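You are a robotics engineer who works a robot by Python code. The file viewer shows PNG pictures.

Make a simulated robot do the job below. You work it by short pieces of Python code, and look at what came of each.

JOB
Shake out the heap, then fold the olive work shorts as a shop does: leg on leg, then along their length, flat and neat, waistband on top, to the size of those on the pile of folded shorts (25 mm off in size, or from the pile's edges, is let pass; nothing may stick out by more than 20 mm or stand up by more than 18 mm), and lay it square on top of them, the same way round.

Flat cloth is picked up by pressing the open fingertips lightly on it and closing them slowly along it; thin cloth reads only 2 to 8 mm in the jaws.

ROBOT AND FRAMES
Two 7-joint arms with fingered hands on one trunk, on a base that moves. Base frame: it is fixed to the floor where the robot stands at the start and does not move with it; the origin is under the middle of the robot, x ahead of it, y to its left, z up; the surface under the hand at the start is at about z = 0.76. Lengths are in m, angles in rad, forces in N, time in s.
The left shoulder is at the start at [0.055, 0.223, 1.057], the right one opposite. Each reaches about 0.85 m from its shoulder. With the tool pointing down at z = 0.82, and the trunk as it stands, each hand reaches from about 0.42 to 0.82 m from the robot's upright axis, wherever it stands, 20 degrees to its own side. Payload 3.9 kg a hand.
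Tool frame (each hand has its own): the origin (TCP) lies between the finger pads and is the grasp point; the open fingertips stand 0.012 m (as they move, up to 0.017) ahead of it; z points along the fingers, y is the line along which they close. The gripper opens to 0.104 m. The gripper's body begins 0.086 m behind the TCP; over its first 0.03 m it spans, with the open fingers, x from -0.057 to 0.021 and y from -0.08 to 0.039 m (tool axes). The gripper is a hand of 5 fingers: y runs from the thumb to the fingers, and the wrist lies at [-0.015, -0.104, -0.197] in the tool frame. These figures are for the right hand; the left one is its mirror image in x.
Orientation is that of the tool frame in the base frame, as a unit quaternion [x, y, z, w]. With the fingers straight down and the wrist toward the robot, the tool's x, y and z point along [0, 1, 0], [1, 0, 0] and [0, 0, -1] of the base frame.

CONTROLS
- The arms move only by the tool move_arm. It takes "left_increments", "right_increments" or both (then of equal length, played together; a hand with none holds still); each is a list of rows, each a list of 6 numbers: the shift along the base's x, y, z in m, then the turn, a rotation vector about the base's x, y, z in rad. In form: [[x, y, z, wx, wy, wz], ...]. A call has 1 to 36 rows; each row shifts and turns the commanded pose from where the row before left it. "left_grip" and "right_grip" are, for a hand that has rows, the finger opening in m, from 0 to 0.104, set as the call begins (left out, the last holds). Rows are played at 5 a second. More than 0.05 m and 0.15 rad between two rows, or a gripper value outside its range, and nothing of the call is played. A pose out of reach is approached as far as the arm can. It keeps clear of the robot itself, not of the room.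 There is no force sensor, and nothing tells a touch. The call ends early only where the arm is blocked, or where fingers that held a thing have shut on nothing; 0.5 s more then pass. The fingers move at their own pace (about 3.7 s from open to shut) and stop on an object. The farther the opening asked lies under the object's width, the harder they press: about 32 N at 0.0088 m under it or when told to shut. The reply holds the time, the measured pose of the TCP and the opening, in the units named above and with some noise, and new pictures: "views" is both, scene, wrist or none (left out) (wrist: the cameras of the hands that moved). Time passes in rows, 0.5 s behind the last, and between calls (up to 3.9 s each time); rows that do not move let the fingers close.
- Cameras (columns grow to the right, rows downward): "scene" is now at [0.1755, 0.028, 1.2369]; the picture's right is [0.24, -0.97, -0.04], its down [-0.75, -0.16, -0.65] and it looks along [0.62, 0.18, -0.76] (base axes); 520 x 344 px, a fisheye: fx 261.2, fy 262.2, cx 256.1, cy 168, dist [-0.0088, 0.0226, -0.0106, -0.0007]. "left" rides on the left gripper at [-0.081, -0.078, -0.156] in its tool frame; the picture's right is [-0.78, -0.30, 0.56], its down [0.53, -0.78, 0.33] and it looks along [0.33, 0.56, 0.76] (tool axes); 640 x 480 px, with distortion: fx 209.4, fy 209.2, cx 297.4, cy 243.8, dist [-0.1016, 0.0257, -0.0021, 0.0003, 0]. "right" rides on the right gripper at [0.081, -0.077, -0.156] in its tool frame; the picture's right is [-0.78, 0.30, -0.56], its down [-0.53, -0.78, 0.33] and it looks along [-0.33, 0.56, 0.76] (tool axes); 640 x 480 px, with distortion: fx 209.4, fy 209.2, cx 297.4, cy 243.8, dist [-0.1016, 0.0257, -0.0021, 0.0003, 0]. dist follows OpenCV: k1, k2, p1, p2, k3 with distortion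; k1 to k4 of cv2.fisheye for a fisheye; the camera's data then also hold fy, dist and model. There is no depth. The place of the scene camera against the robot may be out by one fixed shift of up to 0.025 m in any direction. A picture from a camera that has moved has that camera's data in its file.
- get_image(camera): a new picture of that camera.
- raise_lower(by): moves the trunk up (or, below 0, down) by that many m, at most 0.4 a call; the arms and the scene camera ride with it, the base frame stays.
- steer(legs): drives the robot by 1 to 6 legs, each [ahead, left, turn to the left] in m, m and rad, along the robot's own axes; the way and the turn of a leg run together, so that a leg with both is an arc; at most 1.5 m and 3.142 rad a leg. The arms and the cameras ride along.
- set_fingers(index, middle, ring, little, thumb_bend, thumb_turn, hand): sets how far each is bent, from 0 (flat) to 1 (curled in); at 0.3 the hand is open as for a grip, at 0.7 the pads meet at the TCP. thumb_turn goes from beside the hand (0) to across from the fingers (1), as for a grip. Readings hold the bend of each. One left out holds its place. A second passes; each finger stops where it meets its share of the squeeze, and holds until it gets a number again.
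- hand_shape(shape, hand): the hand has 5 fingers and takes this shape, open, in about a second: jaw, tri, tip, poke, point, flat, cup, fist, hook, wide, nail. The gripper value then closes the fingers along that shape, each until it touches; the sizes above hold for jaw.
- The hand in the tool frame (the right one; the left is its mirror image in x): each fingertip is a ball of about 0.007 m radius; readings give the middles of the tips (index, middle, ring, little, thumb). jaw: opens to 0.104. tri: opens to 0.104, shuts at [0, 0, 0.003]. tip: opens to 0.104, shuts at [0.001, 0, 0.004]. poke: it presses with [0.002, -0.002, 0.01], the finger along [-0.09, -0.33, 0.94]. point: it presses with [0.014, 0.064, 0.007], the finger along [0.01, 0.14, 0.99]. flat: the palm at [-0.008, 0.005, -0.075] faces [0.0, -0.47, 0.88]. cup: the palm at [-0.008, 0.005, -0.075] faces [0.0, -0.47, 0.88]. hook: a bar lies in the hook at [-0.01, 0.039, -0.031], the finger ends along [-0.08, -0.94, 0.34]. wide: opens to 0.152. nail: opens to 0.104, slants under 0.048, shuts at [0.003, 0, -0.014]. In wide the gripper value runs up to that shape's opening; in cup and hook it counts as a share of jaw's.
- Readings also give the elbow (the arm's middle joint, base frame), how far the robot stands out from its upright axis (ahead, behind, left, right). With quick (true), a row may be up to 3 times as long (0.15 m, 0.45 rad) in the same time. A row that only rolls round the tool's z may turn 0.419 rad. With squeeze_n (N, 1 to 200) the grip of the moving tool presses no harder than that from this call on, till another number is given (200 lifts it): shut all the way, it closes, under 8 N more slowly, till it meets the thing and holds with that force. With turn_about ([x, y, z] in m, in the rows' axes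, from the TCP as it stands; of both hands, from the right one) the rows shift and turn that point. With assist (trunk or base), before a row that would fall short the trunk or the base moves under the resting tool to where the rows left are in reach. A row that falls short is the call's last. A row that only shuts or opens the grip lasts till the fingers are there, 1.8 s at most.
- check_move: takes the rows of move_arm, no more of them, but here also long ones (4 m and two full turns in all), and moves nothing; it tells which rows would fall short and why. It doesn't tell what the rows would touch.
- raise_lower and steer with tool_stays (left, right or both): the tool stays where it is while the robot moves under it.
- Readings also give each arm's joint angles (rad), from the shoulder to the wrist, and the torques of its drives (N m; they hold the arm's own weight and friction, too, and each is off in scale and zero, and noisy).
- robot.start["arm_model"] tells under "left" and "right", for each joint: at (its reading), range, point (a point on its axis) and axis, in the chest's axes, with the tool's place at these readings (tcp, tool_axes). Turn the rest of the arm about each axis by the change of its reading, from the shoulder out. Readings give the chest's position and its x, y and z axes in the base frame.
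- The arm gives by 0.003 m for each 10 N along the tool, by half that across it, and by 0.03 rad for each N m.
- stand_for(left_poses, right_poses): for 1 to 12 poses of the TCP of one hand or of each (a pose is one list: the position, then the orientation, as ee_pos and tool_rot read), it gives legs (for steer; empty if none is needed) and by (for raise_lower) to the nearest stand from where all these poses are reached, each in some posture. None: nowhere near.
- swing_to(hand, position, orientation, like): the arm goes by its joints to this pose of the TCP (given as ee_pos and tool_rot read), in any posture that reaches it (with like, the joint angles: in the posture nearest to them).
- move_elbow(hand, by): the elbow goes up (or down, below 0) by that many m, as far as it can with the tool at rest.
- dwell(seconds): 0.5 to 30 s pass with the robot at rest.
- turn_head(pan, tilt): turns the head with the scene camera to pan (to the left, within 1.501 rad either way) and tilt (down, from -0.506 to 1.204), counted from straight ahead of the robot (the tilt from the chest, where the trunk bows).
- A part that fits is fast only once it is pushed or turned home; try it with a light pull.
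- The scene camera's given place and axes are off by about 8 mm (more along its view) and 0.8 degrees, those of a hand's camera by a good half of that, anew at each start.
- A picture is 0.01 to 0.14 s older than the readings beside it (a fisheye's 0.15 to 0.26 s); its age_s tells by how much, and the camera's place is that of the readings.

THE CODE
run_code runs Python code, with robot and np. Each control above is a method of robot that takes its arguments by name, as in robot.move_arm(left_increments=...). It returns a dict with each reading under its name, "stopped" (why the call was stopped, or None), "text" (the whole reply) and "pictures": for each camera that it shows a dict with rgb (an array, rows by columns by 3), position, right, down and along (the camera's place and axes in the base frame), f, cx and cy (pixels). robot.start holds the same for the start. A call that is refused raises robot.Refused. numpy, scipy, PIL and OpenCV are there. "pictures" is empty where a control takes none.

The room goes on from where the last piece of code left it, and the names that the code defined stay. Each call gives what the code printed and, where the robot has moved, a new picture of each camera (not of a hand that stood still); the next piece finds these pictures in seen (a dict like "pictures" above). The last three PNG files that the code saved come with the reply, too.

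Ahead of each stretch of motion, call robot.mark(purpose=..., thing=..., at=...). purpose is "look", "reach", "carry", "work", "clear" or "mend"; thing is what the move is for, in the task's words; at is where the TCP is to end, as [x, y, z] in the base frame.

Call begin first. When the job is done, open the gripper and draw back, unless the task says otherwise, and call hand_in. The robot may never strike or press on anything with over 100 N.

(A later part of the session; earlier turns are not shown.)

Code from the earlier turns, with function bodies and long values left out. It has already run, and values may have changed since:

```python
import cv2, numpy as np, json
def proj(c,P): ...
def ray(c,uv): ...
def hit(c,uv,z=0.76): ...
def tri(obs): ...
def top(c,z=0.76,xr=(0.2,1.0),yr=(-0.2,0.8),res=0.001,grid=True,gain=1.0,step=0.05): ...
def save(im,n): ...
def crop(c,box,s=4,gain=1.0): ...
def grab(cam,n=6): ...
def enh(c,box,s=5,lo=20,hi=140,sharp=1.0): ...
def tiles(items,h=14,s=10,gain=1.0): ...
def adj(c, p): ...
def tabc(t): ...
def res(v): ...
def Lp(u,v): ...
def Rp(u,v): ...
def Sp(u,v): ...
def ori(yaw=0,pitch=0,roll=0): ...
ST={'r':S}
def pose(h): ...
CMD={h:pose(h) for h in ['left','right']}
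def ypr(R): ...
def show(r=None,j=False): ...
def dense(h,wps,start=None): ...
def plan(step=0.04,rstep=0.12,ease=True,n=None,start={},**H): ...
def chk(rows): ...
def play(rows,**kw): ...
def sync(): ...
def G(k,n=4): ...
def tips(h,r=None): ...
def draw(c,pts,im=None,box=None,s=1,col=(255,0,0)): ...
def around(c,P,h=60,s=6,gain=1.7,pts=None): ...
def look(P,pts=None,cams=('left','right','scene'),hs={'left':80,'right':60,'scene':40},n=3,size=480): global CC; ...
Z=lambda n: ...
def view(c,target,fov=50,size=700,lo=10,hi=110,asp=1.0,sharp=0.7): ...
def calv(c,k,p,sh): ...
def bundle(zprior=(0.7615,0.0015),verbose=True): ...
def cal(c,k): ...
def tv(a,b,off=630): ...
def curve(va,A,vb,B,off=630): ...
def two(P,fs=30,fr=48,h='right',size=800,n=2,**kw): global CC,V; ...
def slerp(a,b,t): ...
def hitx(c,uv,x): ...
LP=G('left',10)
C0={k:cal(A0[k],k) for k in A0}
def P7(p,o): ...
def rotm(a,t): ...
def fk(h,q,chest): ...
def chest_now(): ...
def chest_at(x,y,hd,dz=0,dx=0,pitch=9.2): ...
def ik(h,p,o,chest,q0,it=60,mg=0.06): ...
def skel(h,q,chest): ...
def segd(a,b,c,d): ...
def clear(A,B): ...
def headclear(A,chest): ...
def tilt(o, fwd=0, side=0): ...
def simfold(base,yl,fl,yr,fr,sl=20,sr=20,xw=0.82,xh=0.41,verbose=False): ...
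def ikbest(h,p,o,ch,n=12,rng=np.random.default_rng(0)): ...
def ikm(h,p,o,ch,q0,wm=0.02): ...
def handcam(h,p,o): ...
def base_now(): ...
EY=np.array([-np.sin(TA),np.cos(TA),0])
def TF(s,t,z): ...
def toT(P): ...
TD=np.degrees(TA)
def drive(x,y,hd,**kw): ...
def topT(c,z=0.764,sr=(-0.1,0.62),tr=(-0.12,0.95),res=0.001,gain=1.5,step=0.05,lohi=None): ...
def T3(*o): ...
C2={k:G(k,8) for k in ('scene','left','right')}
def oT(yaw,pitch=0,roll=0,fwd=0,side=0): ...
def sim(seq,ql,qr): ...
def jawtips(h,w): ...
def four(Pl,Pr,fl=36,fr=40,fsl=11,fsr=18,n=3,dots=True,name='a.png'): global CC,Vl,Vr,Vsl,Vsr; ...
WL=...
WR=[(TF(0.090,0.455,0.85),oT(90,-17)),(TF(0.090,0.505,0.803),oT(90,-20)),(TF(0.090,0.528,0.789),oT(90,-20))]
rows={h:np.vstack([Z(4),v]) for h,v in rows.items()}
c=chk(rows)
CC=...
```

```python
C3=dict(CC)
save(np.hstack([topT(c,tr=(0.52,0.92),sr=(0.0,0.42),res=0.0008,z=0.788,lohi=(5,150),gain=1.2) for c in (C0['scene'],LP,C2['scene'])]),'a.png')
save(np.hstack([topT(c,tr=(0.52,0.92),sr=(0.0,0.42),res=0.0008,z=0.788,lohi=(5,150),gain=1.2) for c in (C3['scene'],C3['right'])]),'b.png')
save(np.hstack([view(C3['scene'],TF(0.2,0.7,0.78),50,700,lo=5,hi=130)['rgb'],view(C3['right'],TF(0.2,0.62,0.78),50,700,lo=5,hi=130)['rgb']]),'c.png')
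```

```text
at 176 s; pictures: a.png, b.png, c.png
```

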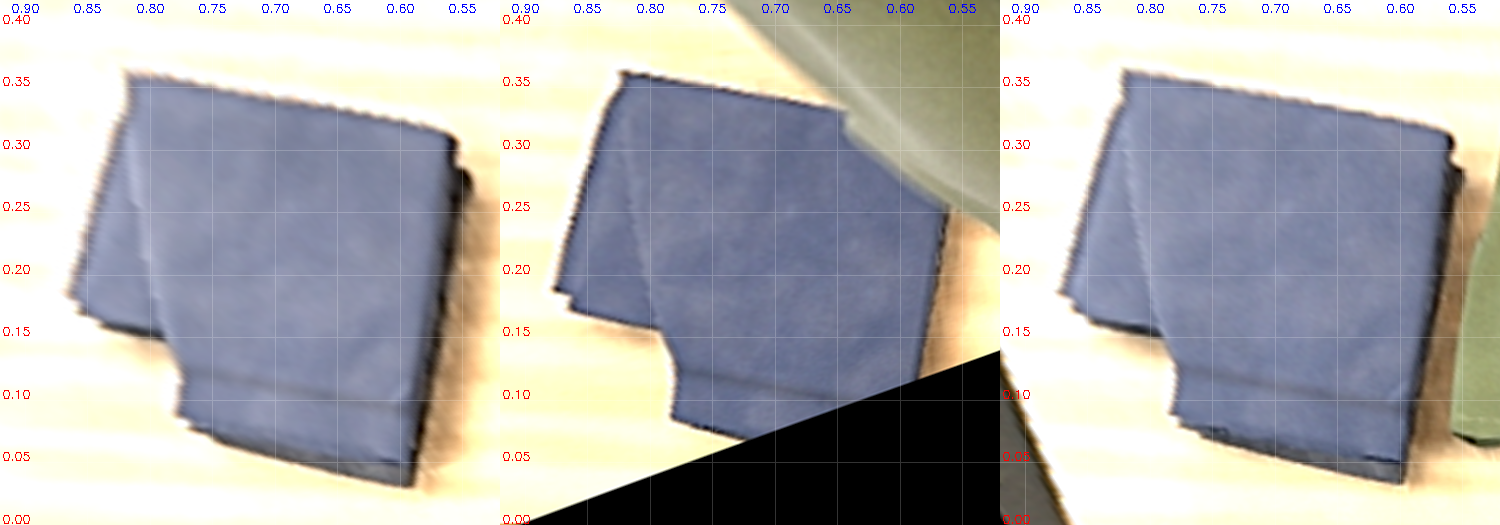

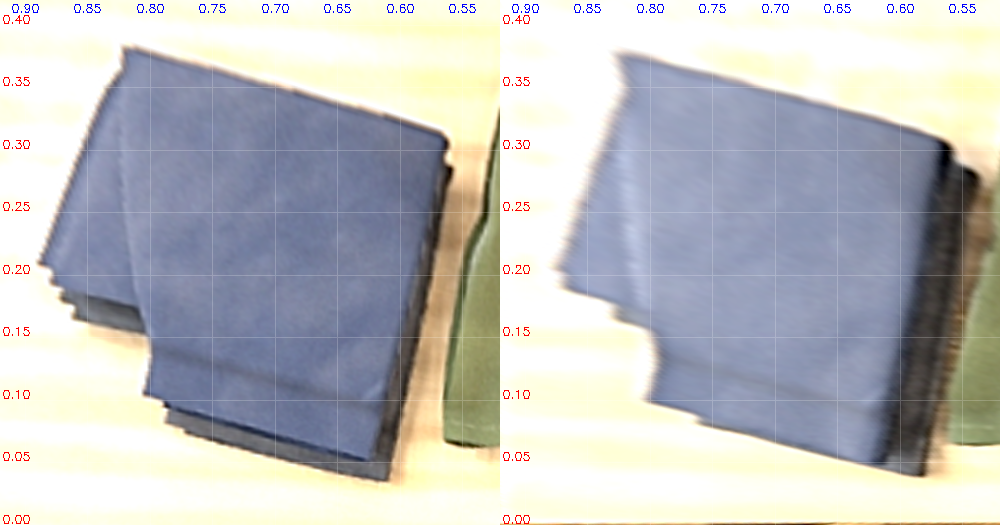

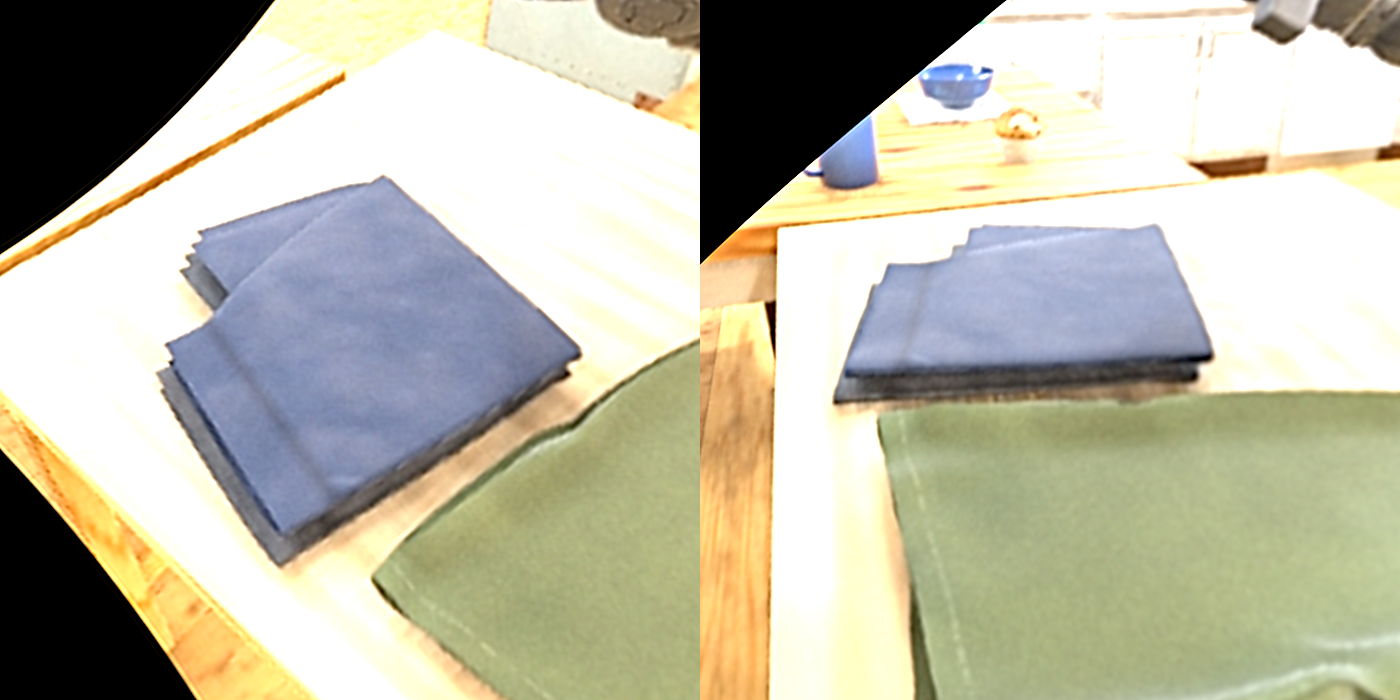

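```python
Vs=view(C3['scene'],TF(0.17,0.42,0.77),50,800,lo=5,hi=130); Vr=view(C3['right'],TF(0.17,0.38,0.77),70,800,lo=5,hi=130)
save(np.hstack([Vs['rgb'],Vr['rgb']]),'a.png')
Vs2=view(C3['scene'],TF(0.47,0.38,0.77),24,800,lo=5,hi=130); Vl=view(C3['left'],TF(0.47,0.38,0.77),62,800,lo=5,hi=130)
save(np.hstack([Vs2['rgb'],Vl['rgb']]),'b.png')
```

```text
at 176 s; pictures: a.png, b.png
```

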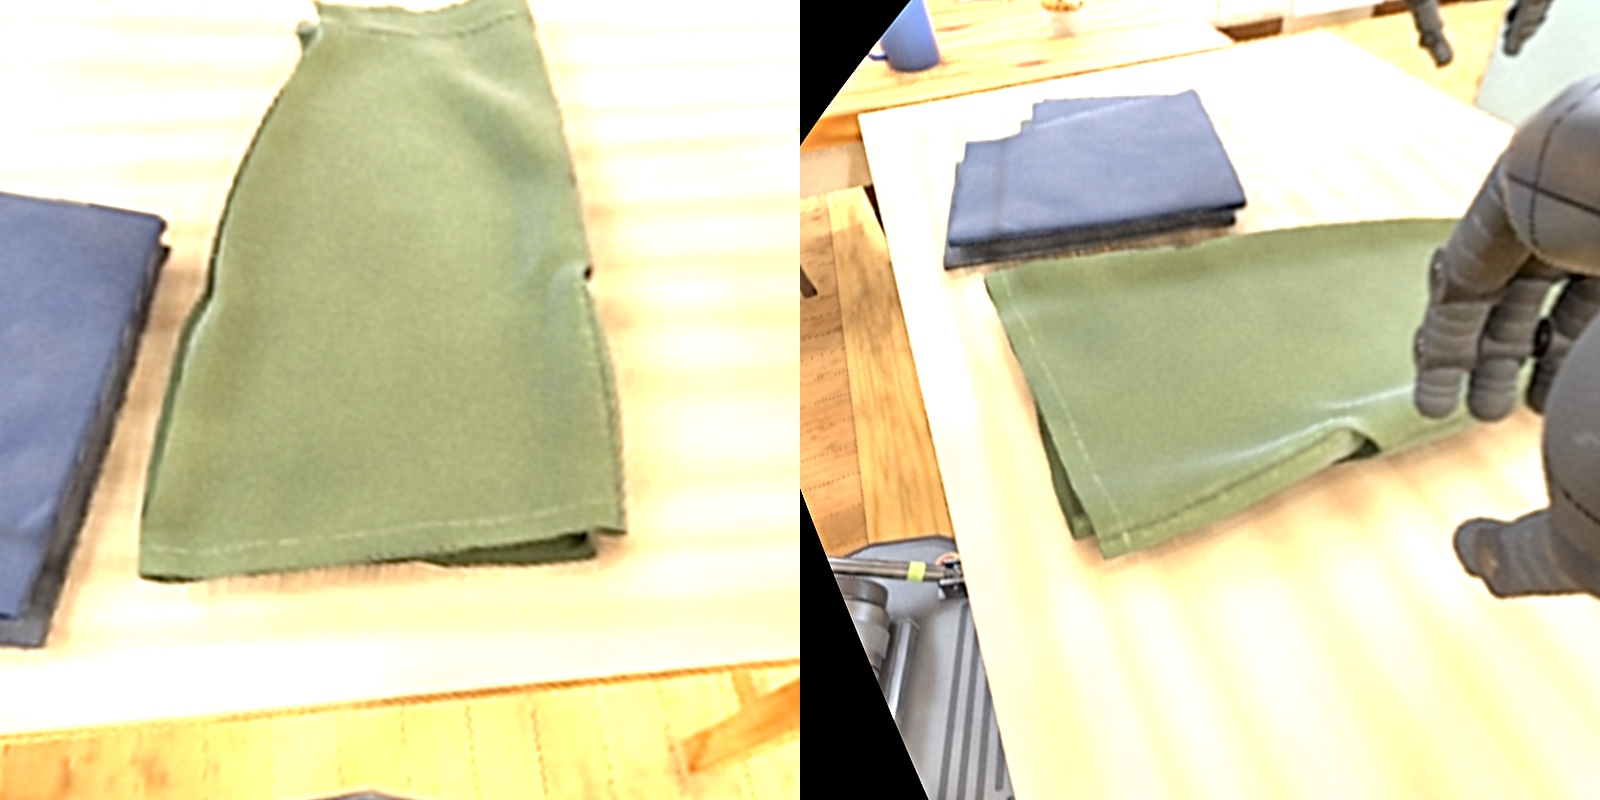

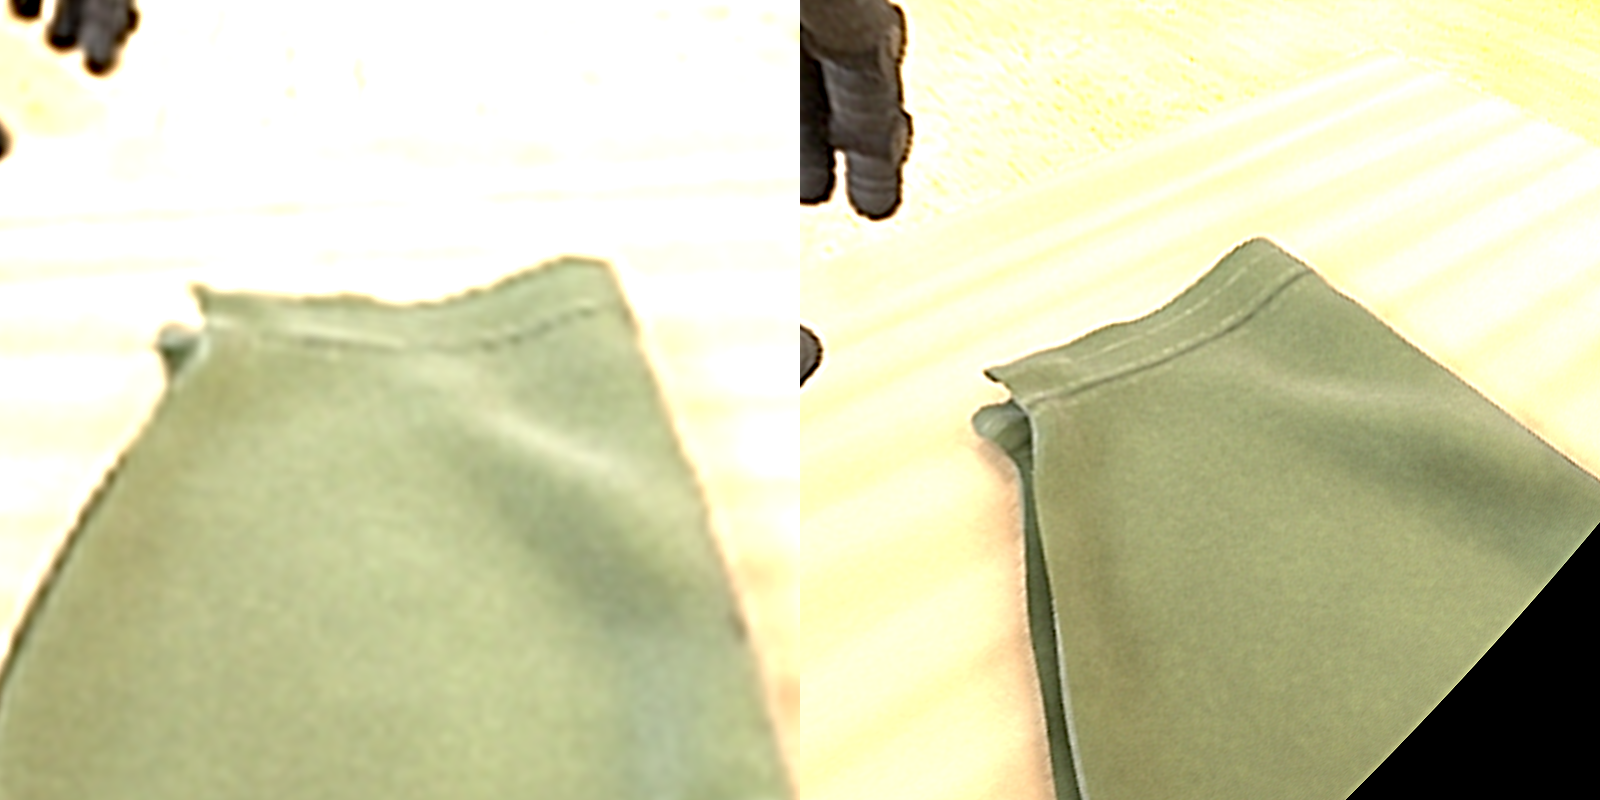

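```python
for n,a,b in [('hem out',(139,576),(185,276)),('hem in up',(627,533),(303,559)),('hem in low',(597,558),(275,538)),('crotch top',(583,272),(555,428)),('kink',(212,293),(400,245)),('pile near R',(18,617),(150,244)),('pile far R',(165,219),(446,204))]:
    print(n,T3((Vs,a),(Vr,b)))
for n,a,b in [('up tip',(194,285),(185,372)),('low ridge',(160,345),(174,418)),('centre top',(590,258),(460,238)),('band c',(600,305),(510,272)),('dip',(420,303),(335,320)),('band edge',(207,330),(230,408))]:
    print(n,T3((Vs2,a),(Vl,b)))
print(toT(hit(Vs2,[(608,262),(680,450),(740,620)],0.772)))
```

```text
hem out (array([0.0679, 0.5654, 0.7841]), array([0.0011, 0.0011]))
hem in up (array([0.0728, 0.3013, 0.7671]), array([0.0024, 0.0024]))
hem in low (array([0.0617, 0.3209, 0.7657]), array([0.0013, 0.0013]))
crotch top (array([0.2359, 0.2997, 0.7947]), array([0.0008, 0.0008]))
kink (array([0.246 , 0.5305, 0.7839]), array([0.0032, 0.0032]))
pile near R (array([0.0512, 0.6252, 0.7837]), array([0.0018, 0.0018]))
pile far R (array([0.3068, 0.5614, 0.7896]), array([0.0015, 0.0015]))
up tip (array([0.5366, 0.4556, 0.7827]), array([0.0002, 0.0002]))
low ridge (array([0.5377, 0.4697, 0.7547]), array([0.0019, 0.0019]))
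centre top (array([0.5247, 0.2971, 0.7925]), array([0.0007, 0.0007]))
band c (array([0.4819, 0.3021, 0.8001]), array([0.0004, 0.0004]))
dip (array([0.5515, 0.3633, 0.7537]), array([0.002, 0.002]))
band edge (array([0.5002, 0.4509, 0.7872]), array([0.0004, 0.0004]))
[[0.5493 0.2836 0.772 ]
 [0.4267 0.2816 0.772 ]
 [0.339  0.2818 0.772 ]]
at 176 s; pictures: none, as the robot has not moved
```

```python
robot.mark(purpose='reach',thing='centre fold of the shorts, to press it flat',at=list(map(float,TF(0.33,0.30,0.80))))
r=drive(0.10,0.27,-6); show(); print(toT(pose('left')[0]),toT(pose('right')[0]))
r=robot.hand_shape(shape='flat',hand='right'); ST['r']=r; print(r['right_fingertips'],r['right_bend'],r['right_gripper_width'])
CC={k:G(k,3) for k in ('scene','left','right')}
save(np.hstack([view(CC['scene'],pose('right')[0]+[0,0,0.06],55,700,lo=5,hi=160)['rgb'],view(CC['left'],pose('right')[0]+[0,0,0.06],55,700,lo=5,hi=160)['rgb']]),'a.png')
```

```text
leg [ 0.018 -0.115  0.257] -> [0.0992, 0.2749, -0.097] None [0.73, 0.42, 0.53, 0.56]
t 177.6 stopped None base [0.0992, 0.2749, -0.097] chest [0.1169, 0.2698, 1.0638]
left [0.8021, 0.4212, 0.9126] [-34.4  19.4  12.6] w 0.0323 err [-0.9 -3.1  2.5]
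right [0.571, 0.0694, 0.9298] [71.5 10.2  0.4] w 0.0336 err [ 1.3 -0.7 -0.4]
[0.4414 0.5695 0.9126] [0.2312 0.2049 0.9298]
[[0.0122, 0.0963, -0.0234], [-0.0115, 0.1036, -0.0169], [-0.0329, 0.0946, -0.0203], [-0.0538, 0.0703, -0.0296], [0.0453, 0.0551, -0.0465]] [0.0, 0.02, 0.03, 0.1, 0.33, 0.15] 0.0
at 178 s; pictures: scene, right, left, a.png
```

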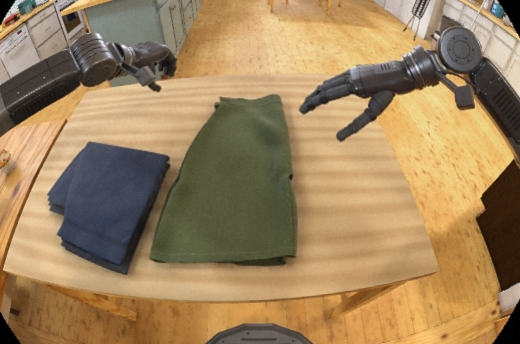

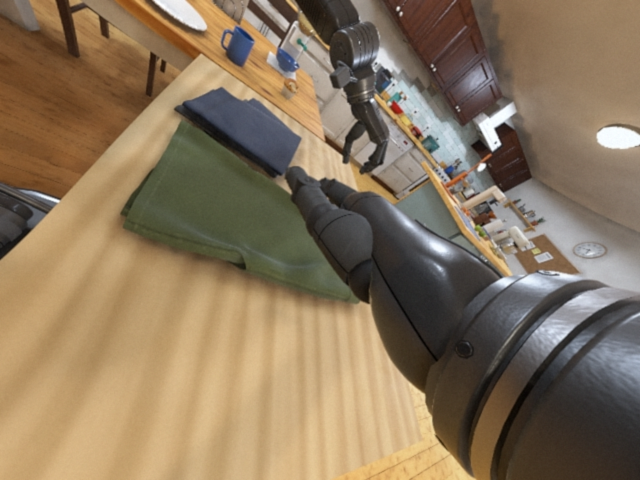

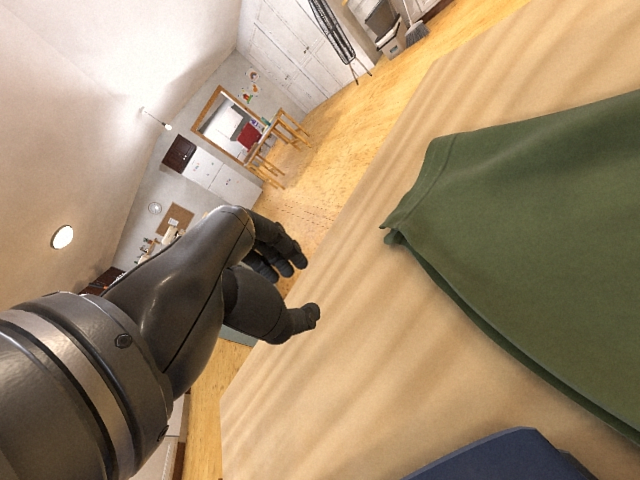

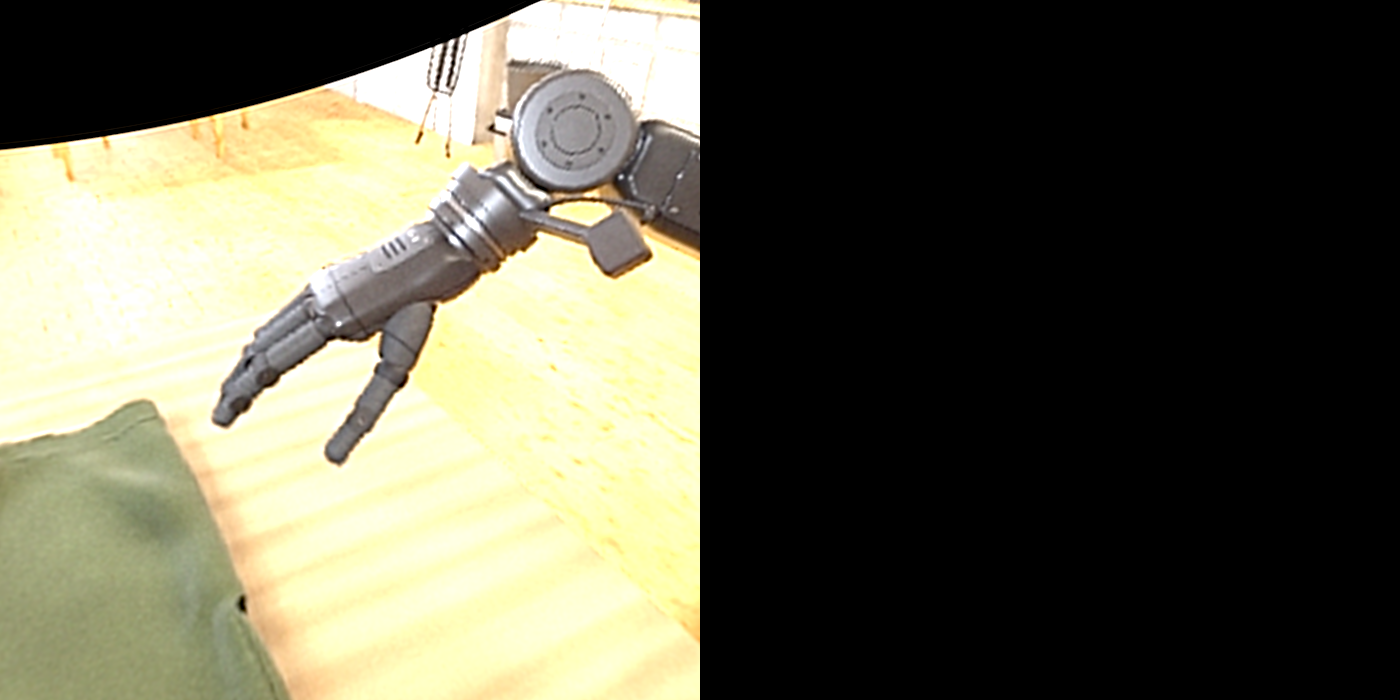

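```python
FT={'right':np.array(ST['r']['right_fingertips'])}; FT['left']=FT['right']*[-1,1,1]
def pad(h,s,t,z,o):  # TCP for the middle fingertip's centre at (s,t,z)
    return (TF(s,t,z)-o.apply(FT[h][1]),o)
oP=oT(88,20,3); p_,_=pad('right',0.295,0.299,0.7695,oP); print(toT(p_+oP.apply(FT['right'])).round(4))
oP=oT(88,20,-3); p_,_=pad('right',0.295,0.299,0.7695,oP); print(toT(p_+oP.apply(FT['right'])).round(4))
```

```text
[[0.2714 0.2903 0.7743]
 [0.295  0.299  0.7695]
 [0.3162 0.289  0.7686]
 [0.3367 0.2627 0.7679]
 [0.2379 0.2443 0.7835]]
[[0.2707 0.2912 0.7719]
 [0.295  0.299  0.7695]
 [0.3158 0.2883 0.7707]
 [0.3353 0.2612 0.7721]
 [0.2349 0.2464 0.7779]]
at 178 s; pictures: none, as the robot has not moved
```

```python
oP=oT(88,20,-4)
rows=plan(step=0.025,right=[pad('right',0.29,0.30,0.83,oP),pad('right',0.29,0.301,0.79,oP)])
r2_=plan(step=0.008,start={'right':pad('right',0.29,0.301,0.79,oP)},ease=False,right=[pad('right',0.29,0.301,0.769,oP)])
rows={'right':np.vstack([rows['right'],r2_['right'],Z(1)])}
c=chk(rows)
if 'every row' in c['text']:
    robot.mark(purpose='work',thing='centre fold of the shorts: press it flat',at=list(map(float,pad('right',0.29,0.301,0.769,oP)[0])))
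    r=play(rows); show(j=True); print(toT(tips('right')))
    P1={k:G(k,2) for k in ('scene','right')}
    r=play(plan(step=0.025,right=[pad('right',0.295,0.298,0.80,oP),pad('right',0.36,0.295,0.82,oP)]))
    P2={k:G(k,3) for k in ('scene','right')}
    save(np.vstack([np.hstack([view(P['scene'],TF(0.29,0.30,0.775),25,600,lo=5,hi=140)['rgb'],view(P['right'],TF(0.27,0.30,0.775),40,600,lo=5,hi=140)['rgb']]) for P in (P1,P2)]),'a.png')
```

```text
every row is in reach
right fingertips at the last pose, as now bent (base frame): [[0.612, 0.155, 0.77], [0.636, 0.162, 0.769], [0.656, 0.149, 0.771], [0.675, 0.12, 0.772], [0.573, 0.113, 0.777]]
t 181.8 stopped None base [0.0991, 0.2748, -0.097] chest [0.1168, 0.2706, 1.0637]
left [0.8019, 0.422, 0.9123] [-34.4  19.6  12.5] w 0.0323 err [-1.1 -2.3  2.2]
   q [1.887, 0.852, -1.784, 1.581, 1.023, -0.611, 0.548] tq [13.95, -1.73, 10.14, -0.95, -0.29, 0.91, -0.06] elb [0.428, 0.698, 1.09] bend [0.58, 0.58, 0.58, 0.58, 0.58, 1.0]
right [0.6173, 0.072, 0.7174] [84.3 20.5 -3.7] w 0.0 err [0.7 0.  0.4]
   q [1.019, 0.719, -0.984, 1.3, 2.03, -1.112, -1.422] tq [15.15, 3.73, 5.88, 1.56, 0.77, 0.11, 0.0] elb [0.312, -0.178, 0.899] bend [0.0, 0.0, 0.0, 0.0, 0.7, 0.0]
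[[0.267  0.2927 0.7729]
 [0.2907 0.3026 0.7743]
 [0.3111 0.2922 0.7773]
 [0.3318 0.2642 0.781 ]
 [0.2363 0.2492 0.7792]]
at 184 s; pictures: scene, right, a.png
```

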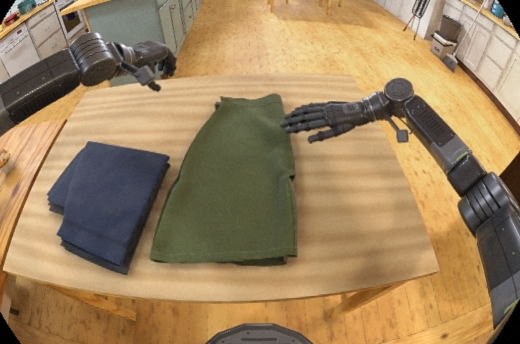

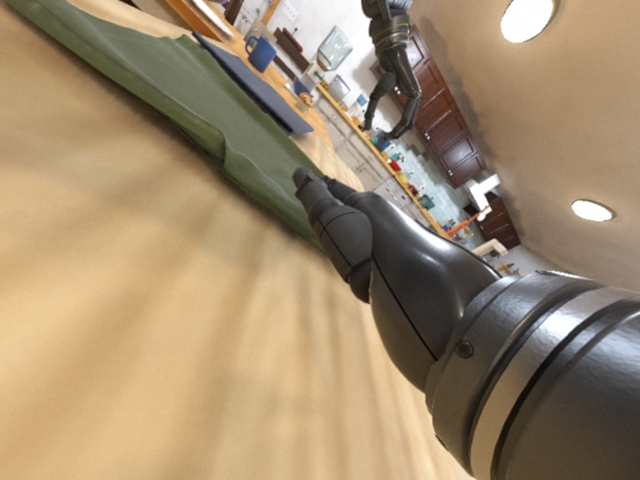

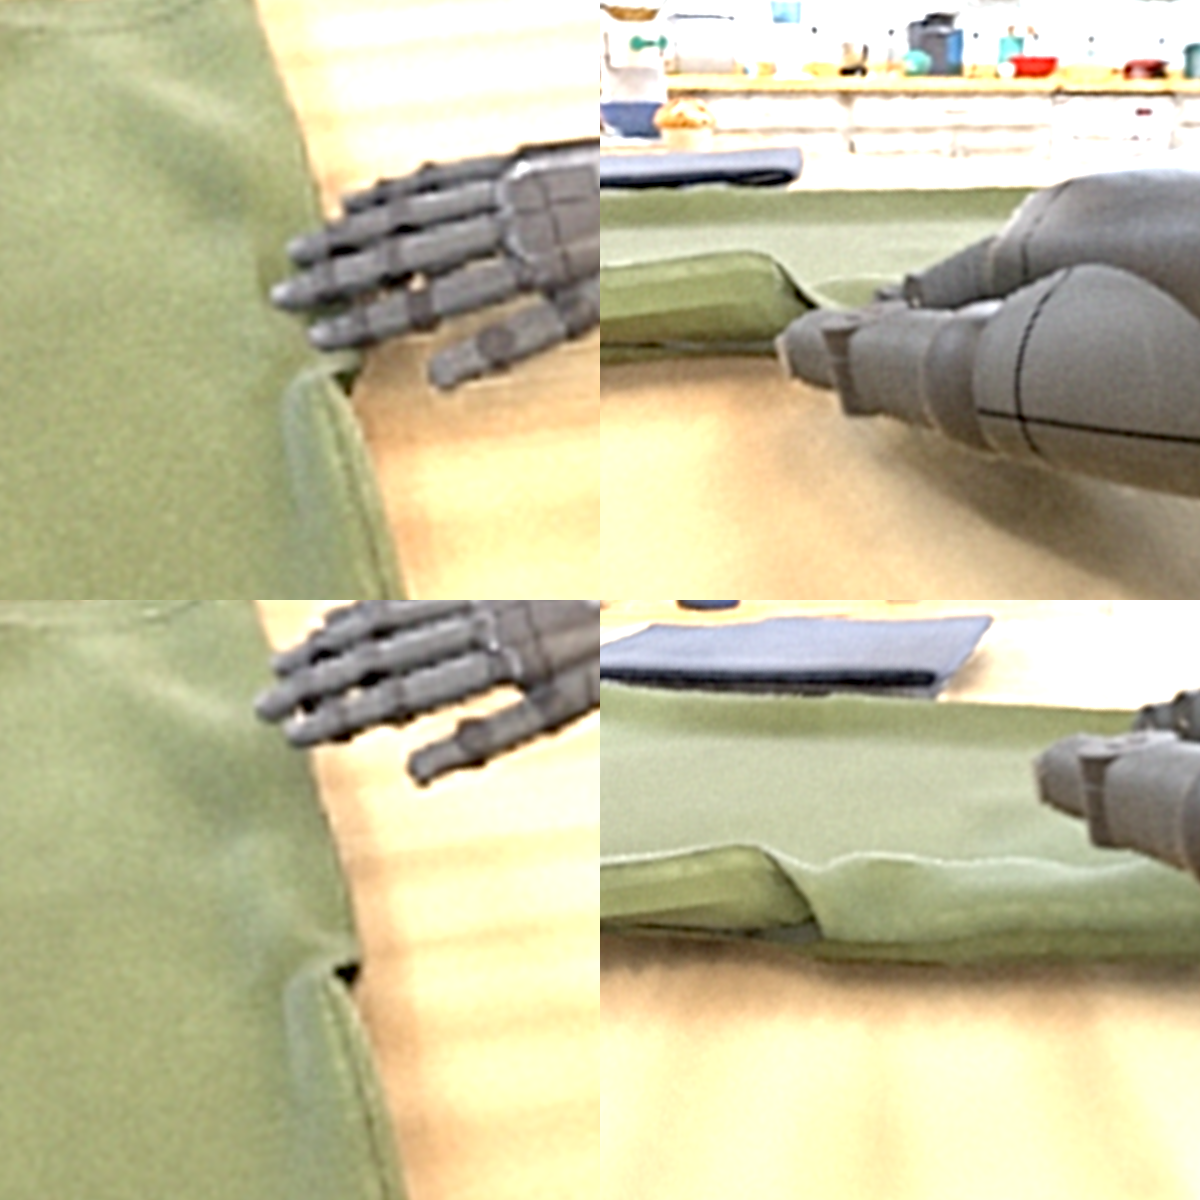

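```python
def hitt(c,uv,t):
    D=ray(c,uv); o=c['position']; k=(t-toT(o)[1])/(D@EY); return toT(o+D*k[:,None])
Vr=view(P2['right'],TF(0.27,0.30,0.775),40,600)
print(toT(Vr['position']))
print(hitt(Vr,[(20,262),(160,246),(215,268),(270,256),(380,268),(500,268)],0.30))
print(hitt(Vr,[(20,330),(215,345),(380,358),(560,355)],0.287))
save(view(P2['right'],TF(0.22,0.30,0.775),75,700,asp=2,lo=5,hi=140)['rgb'],'a.png')
print(ST['r']['right_bend'],ST['r']['right_fingertips'])
```

```text
[0.2581 0.0851 0.8799]
[[0.1919 0.3    0.7889]
 [0.2309 0.3    0.7928]
 [0.2459 0.3    0.7857]
 [0.2615 0.3    0.7891]
 [0.293  0.3    0.7846]
 [0.328  0.3    0.7837]]
[[0.193  0.287  0.7743]
 [0.2456 0.287  0.768 ]
 [0.2921 0.287  0.7624]
 [0.3442 0.287  0.7617]]
[0.0, 0.0, 0.01, 0.0, 0.7, 0.0] [[0.012, 0.0979, -0.0256], [-0.0105, 0.1061, -0.019], [-0.0317, 0.0974, -0.0237], [-0.0547, 0.075, -0.0364], [0.0395, 0.0565, -0.0475]]
at 184 s; pictures: a.png
```

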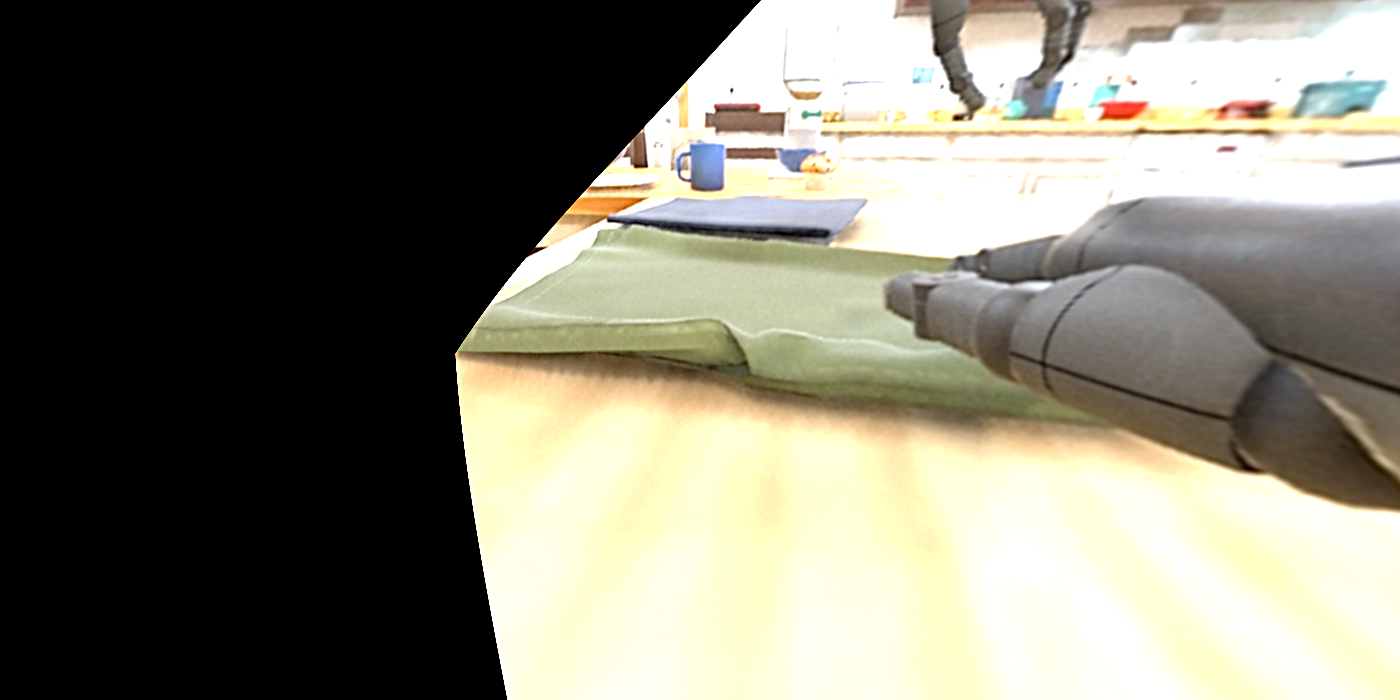

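```python
FT={'right':np.array(ST['r']['right_fingertips'])}; FT['left']=FT['right']*[-1,1,1]
oP=oT(88,18,2); p_,_=pad('right',0.36,0.30,0.768,oP); print(toT(p_+oP.apply(FT['right'])).round(4))
rows=plan(step=0.015,right=[pad('right',0.355,0.302,0.766,oP)])
rows={'right':np.vstack([rows['right'],Z(2)])}
r=play(rows); show(j=True); print(toT(tips('right')))
P1={k:G(k,2) for k in ('scene','right')}
r=play(plan(step=0.025,right=[pad('right',0.36,0.298,0.80,oP),pad('right',0.425,0.298,0.815,oP)]))
P3={k:G(k,3) for k in ('scene','right')}
save(np.vstack([np.hstack([view(P['scene'],TF(0.33,0.30,0.775),25,600,lo=5,hi=140)['rgb'],view(P['right'],TF(0.33,0.30,0.775),40,600,lo=5,hi=140)['rgb']]) for P in (P1,P3)]),'a.png')
```

```text
[[0.3374 0.2907 0.7725]
 [0.36   0.3    0.768 ]
 [0.381  0.2898 0.7691]
 [0.4035 0.264  0.7735]
 [0.3091 0.2452 0.7814]]
t 185.7 stopped None base [0.0991, 0.2748, -0.097] chest [0.1171, 0.271, 1.0633]
left [0.8018, 0.4225, 0.9124] [-34.4  19.6  12.5] w 0.0323 err [-1.2 -1.8  2.3]
   q [1.888, 0.852, -1.784, 1.583, 1.023, -0.611, 0.548] tq [13.76, -1.65, 10.38, -1.15, -0.33, 0.87, -0.08] elb [0.427, 0.698, 1.09] bend [0.58, 0.58, 0.58, 0.58, 0.58, 1.0]
right [0.6819, 0.0659, 0.7173] [84.5 18.8  2.2] w 0.096 err [1.6 0.5 1.8]
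   q [1.227, 0.442, -1.004, 0.726, 2.016, -1.377, -1.555] tq [18.08, 2.35, 3.4, 1.15, 0.17, 0.1, -0.03] elb [0.388, -0.107, 0.921] bend [0.0, 0.0, 0.0, 0.0, 0.7, 0.0]
[[0.3341 0.2912 0.7736]
 [0.3575 0.3012 0.7708]
 [0.378  0.2924 0.7713]
 [0.4003 0.2657 0.7739]
 [0.3059 0.2469 0.7819]]
at 188 s; pictures: scene, right, a.png
```

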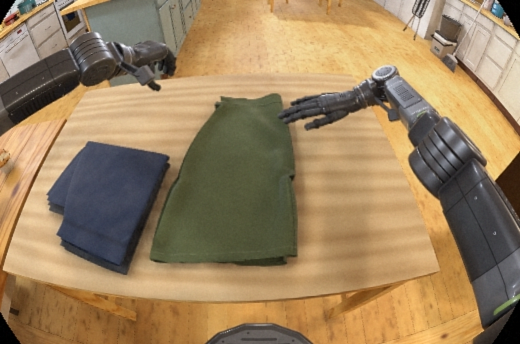

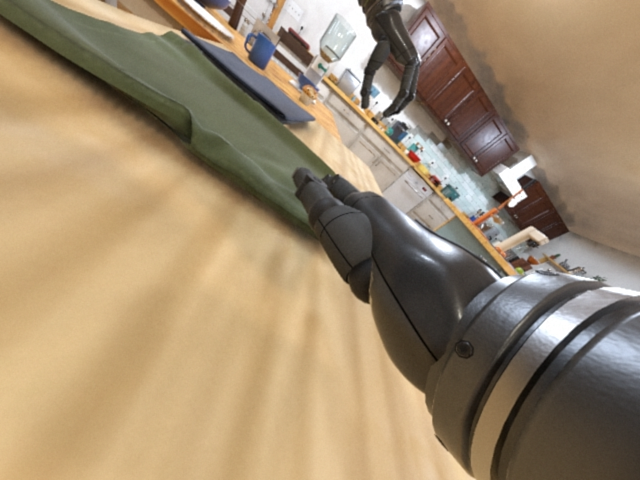

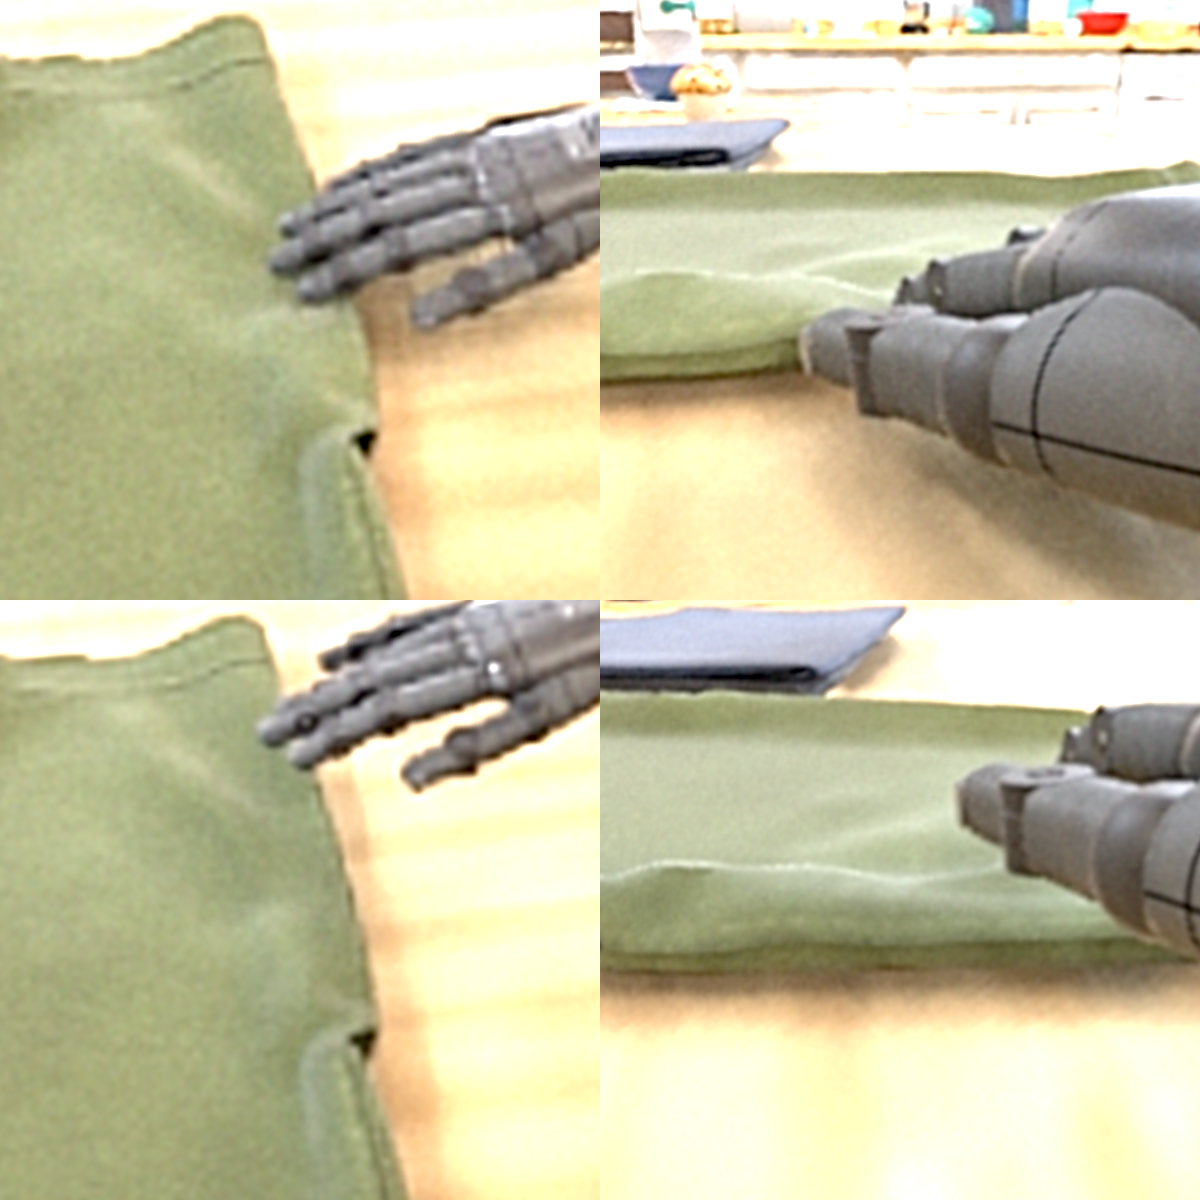

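```python
robot.mark(purpose='reach',thing='both ends of the waistband',at=list(map(float,TF(0.52,0.318,0.775))))
oR=oT(25,2,10); oL=oT(-25,2,-10)
rows=plan(step=0.03,right=[(TF(0.40,0.24,0.83),oT(60,15,5)),(TF(0.44,0.30,0.87),oT(28,8,10))],left=[(TF(0.44,0.52,0.90),oT(-30,14,0)),(TF(0.45,0.47,0.875),oT(-22,8,-10))])
c=chk(rows)
if 'every row' in c['text']:
    r=play(rows,left_grip=0.05)
    ST['r']=robot.hand_shape(shape='jaw',hand='right')
    r=drive(0.155,0.262,TD); show(j=True); print(toT(pose('left')[0]),toT(pose('right')[0]))
    CC={k:G(k,4) for k in ('scene','left','right')}
    save(np.hstack([topT(CC[k],tr=(0.24,0.52),sr=(0.36,0.6),res=0.00055,z=0.768,lohi=(5,130),gain=1.1) for k in ('scene','right','left')]),'b.png')
```

```text
every row is in reach
left fingertips at the last pose, as now bent (base frame): [[0.823, 0.304, 0.877], [0.83, 0.319, 0.874], [0.837, 0.334, 0.876], [0.844, 0.35, 0.886], [0.783, 0.328, 0.871]]
right fingertips at the last pose, as now bent (base frame): [[0.838, 0.196, 0.907], [0.856, 0.182, 0.899], [0.854, 0.158, 0.893], [0.847, 0.127, 0.903], [0.788, 0.201, 0.928]]
leg [ 0.057 -0.008  0.039] -> [0.1555, 0.2585, -0.062] None [0.76, 0.42, 0.45, 0.44]
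t 193.0 stopped None base [0.1555, 0.2585, -0.062] chest [0.173, 0.2583, 1.0637]
left [0.8563, 0.3329, 0.8782] [-21.6   7.1  -8.3] w 0.0474 err [-1.1 -2.9  2.4]
   q [1.827, 0.555, -1.742, 1.274, 1.442, -0.726, 0.553] tq [15.56, -0.16, 9.09, -1.15, -0.13, 1.1, -0.11] elb [0.521, 0.616, 1.083] bend [0.51, 0.51, 0.51, 0.5, 0.53, 1.0]
right [0.8165, 0.1665, 0.8682] [26.6  8.2 10.3] w 0.1021 err [-27.5   1.4  -2.7]
   q [1.571, 0.49, -1.346, 1.307, 1.333, -0.871, 0.332] tq [21.0, 0.87, 8.22, -0.16, 0.09, 1.05, -0.1] elb [0.4809, -0.122, 1.016] bend [0.3, 0.3, 0.3, 0.3, 0.32, 0.97]
[0.5007 0.4845 0.8782] [0.4706 0.3161 0.8682]
at 193 s; pictures: scene, right, left, b.png
```

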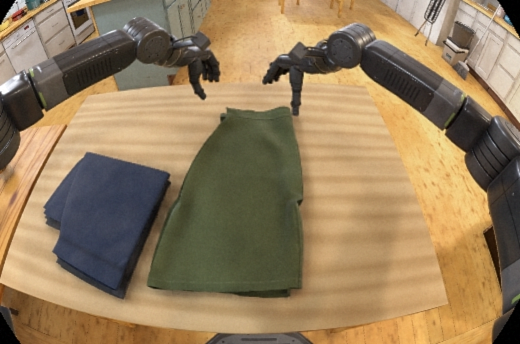

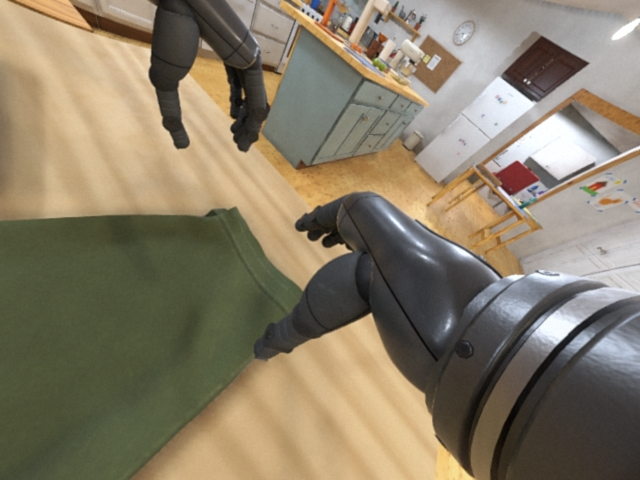

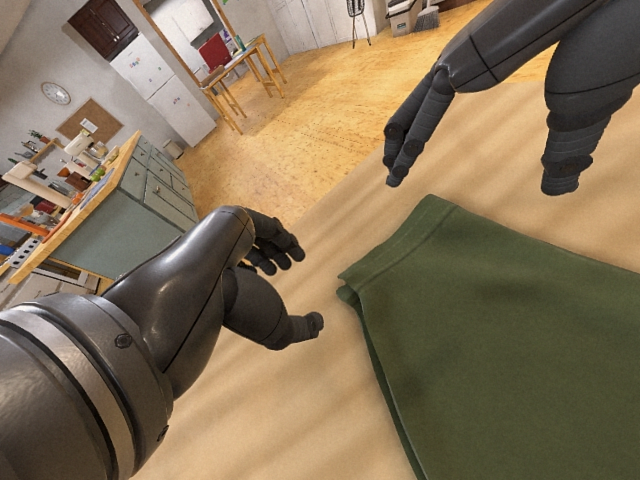

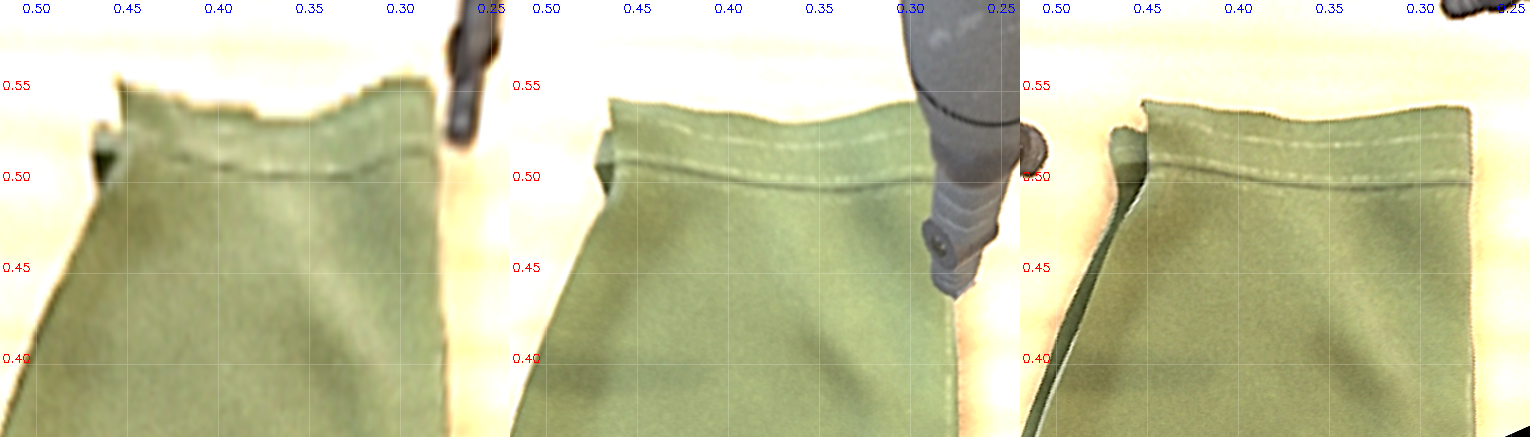

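```python
c=chk({'left':Z(1),'right':Z(1)}); print(tips('left').round(3),tips('right').round(3)); print(ST['r']['text'][:300])
```

```text
every row is in reach
left fingertips at the last pose, as now bent (base frame): [[0.885, 0.315, 0.878], [0.891, 0.331, 0.876], [0.898, 0.346, 0.878], [0.905, 0.362, 0.887], [0.828, 0.344, 0.87]]
right fingertips at the last pose, as now bent (base frame): [[0.866, 0.198, 0.874], [0.874, 0.183, 0.87], [0.882, 0.168, 0.871], [0.887, 0.15, 0.888], [0.765, 0.14, 0.857]]
[[0.884 0.315 0.878]
 [0.891 0.331 0.877]
 [0.897 0.346 0.878]
 [0.905 0.362 0.889]
 [0.827 0.344 0.872]] [[0.866 0.198 0.875]
 [0.874 0.184 0.871]
 [0.882 0.168 0.872]
 [0.887 0.15  0.888]
 [0.765 0.14  0.857]]
time: 193.0
left_ee_pos: [0.8563, 0.3329, 0.8782]
left_tool_rot: [0.826, 0.556, -0.025, 0.092]
left_gripper_width: 0.0474
left_shape: jaw
left_bend: [0.51, 0.51, 0.51, 0.5, 0.53, 1.0]
left_fingertips: [[-0.0053, 0.0323, 0.0052], [0.0114, 0.0322, 0.0037], [0.0272, 0.033, 0.0001], [0.0431, 0.0353, -0.
at 193 s; pictures: scene
```

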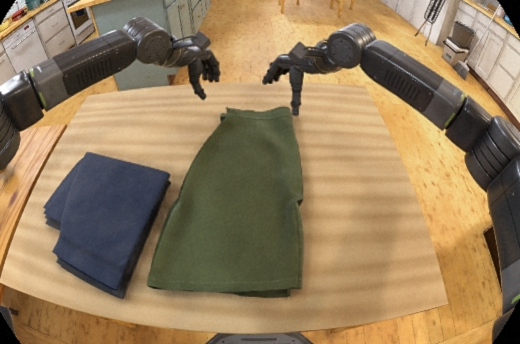

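```python
sync()
_play=play
def play(rows,**kw):
    r=_play(rows,**kw)
    for h in rows:
        if np.linalg.norm(pose(h)[0]-CMD[h][0])>0.009:
            print('!! off',h,pose(h)[0]-CMD[h][0], [l for l in r['text'].split('\n') if 'short' in l or 'block' in l]); CMD[h]=pose(h)
    return r
def bythumb(h,s,t,z,o,w): return TF(s,t,z)-o.apply(jawtips(h,w)[4])
oR=oT(24,1,9); oL=oT(-24,1,-9)
pR=bythumb('right',0.490,0.304,0.7715,oR,0.05); pL=bythumb('left',0.492,0.433,0.7715,oL,0.05)
print(toT(pR+oR.apply(jawtips('right',0.05))).round(4)); print(toT(pL+oL.apply(jawtips('left',0.05))).round(4))
ch=chest_now(); ql,_,_=ikm('left',pL,oL,ch,np.array(ST['r']['left_joint angles'])); qr,e,_=ikm('right',pR,oR,ch,np.array(ST['r']['right_joint angles'])); print(ql,qr,e,clear(skel('left',ql,ch),skel('right',qr,ch)))
rows=plan(step=0.02,left=[(pL+[0,0,0.045],oL)],right=[(pR+[0,0,0.045],oR)])
full={h:np.vstack([v,[[0,0,-0.048,0,0,0]]]) for h,v in rows.items()}
c=chk(full)
if 'every row' in c['text']:
    r=play(rows,right_grip=0.05); show()
    four(pL,pR,fl=45,fr=45,fsl=14,fsr=14)
```

```text
[[0.5469 0.3361 0.7721]
 [0.5537 0.3207 0.7694]
 [0.5604 0.3057 0.7714]
 [0.5707 0.2919 0.7813]
 [0.49   0.304  0.7715]]
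[[0.5489 0.4009 0.7721]
 [0.5557 0.4163 0.7694]
 [0.5624 0.4313 0.7714]
 [0.5727 0.4451 0.7813]
 [0.492  0.433  0.7715]]
[ 1.568   0.2499 -1.5612  0.816   1.5163 -0.763   0.1904] [ 1.4885  0.2328 -1.3528  0.8151  1.3413 -0.8481  0.1703] 3.961186835151548e-05 0.016498678107567735
every row is in reach
left fingertips at the last pose, as now bent (base frame): [[0.9, 0.247, 0.769], [0.908, 0.262, 0.766], [0.916, 0.276, 0.768], [0.926, 0.291, 0.777], [0.846, 0.282, 0.768]]
right fingertips at the last pose, as now bent (base frame): [[0.92, 0.19, 0.771], [0.926, 0.175, 0.767], [0.932, 0.159, 0.768], [0.937, 0.141, 0.786], [0.811, 0.143, 0.769]]
t 195.1 stopped None base [0.1554, 0.2585, -0.062] chest [0.1738, 0.258, 1.0637]
left [0.8741, 0.2664, 0.8197] [-27.2   1.2  -8.9] w 0.0474 err [-0.  -0.8 -0.3]
right [0.867, 0.1644, 0.8192] [20.8  1.   8.8] w 0.0502 err [ 0.9 -0.1 -0.8]
at 195 s; pictures: scene, right, left, a.png
```

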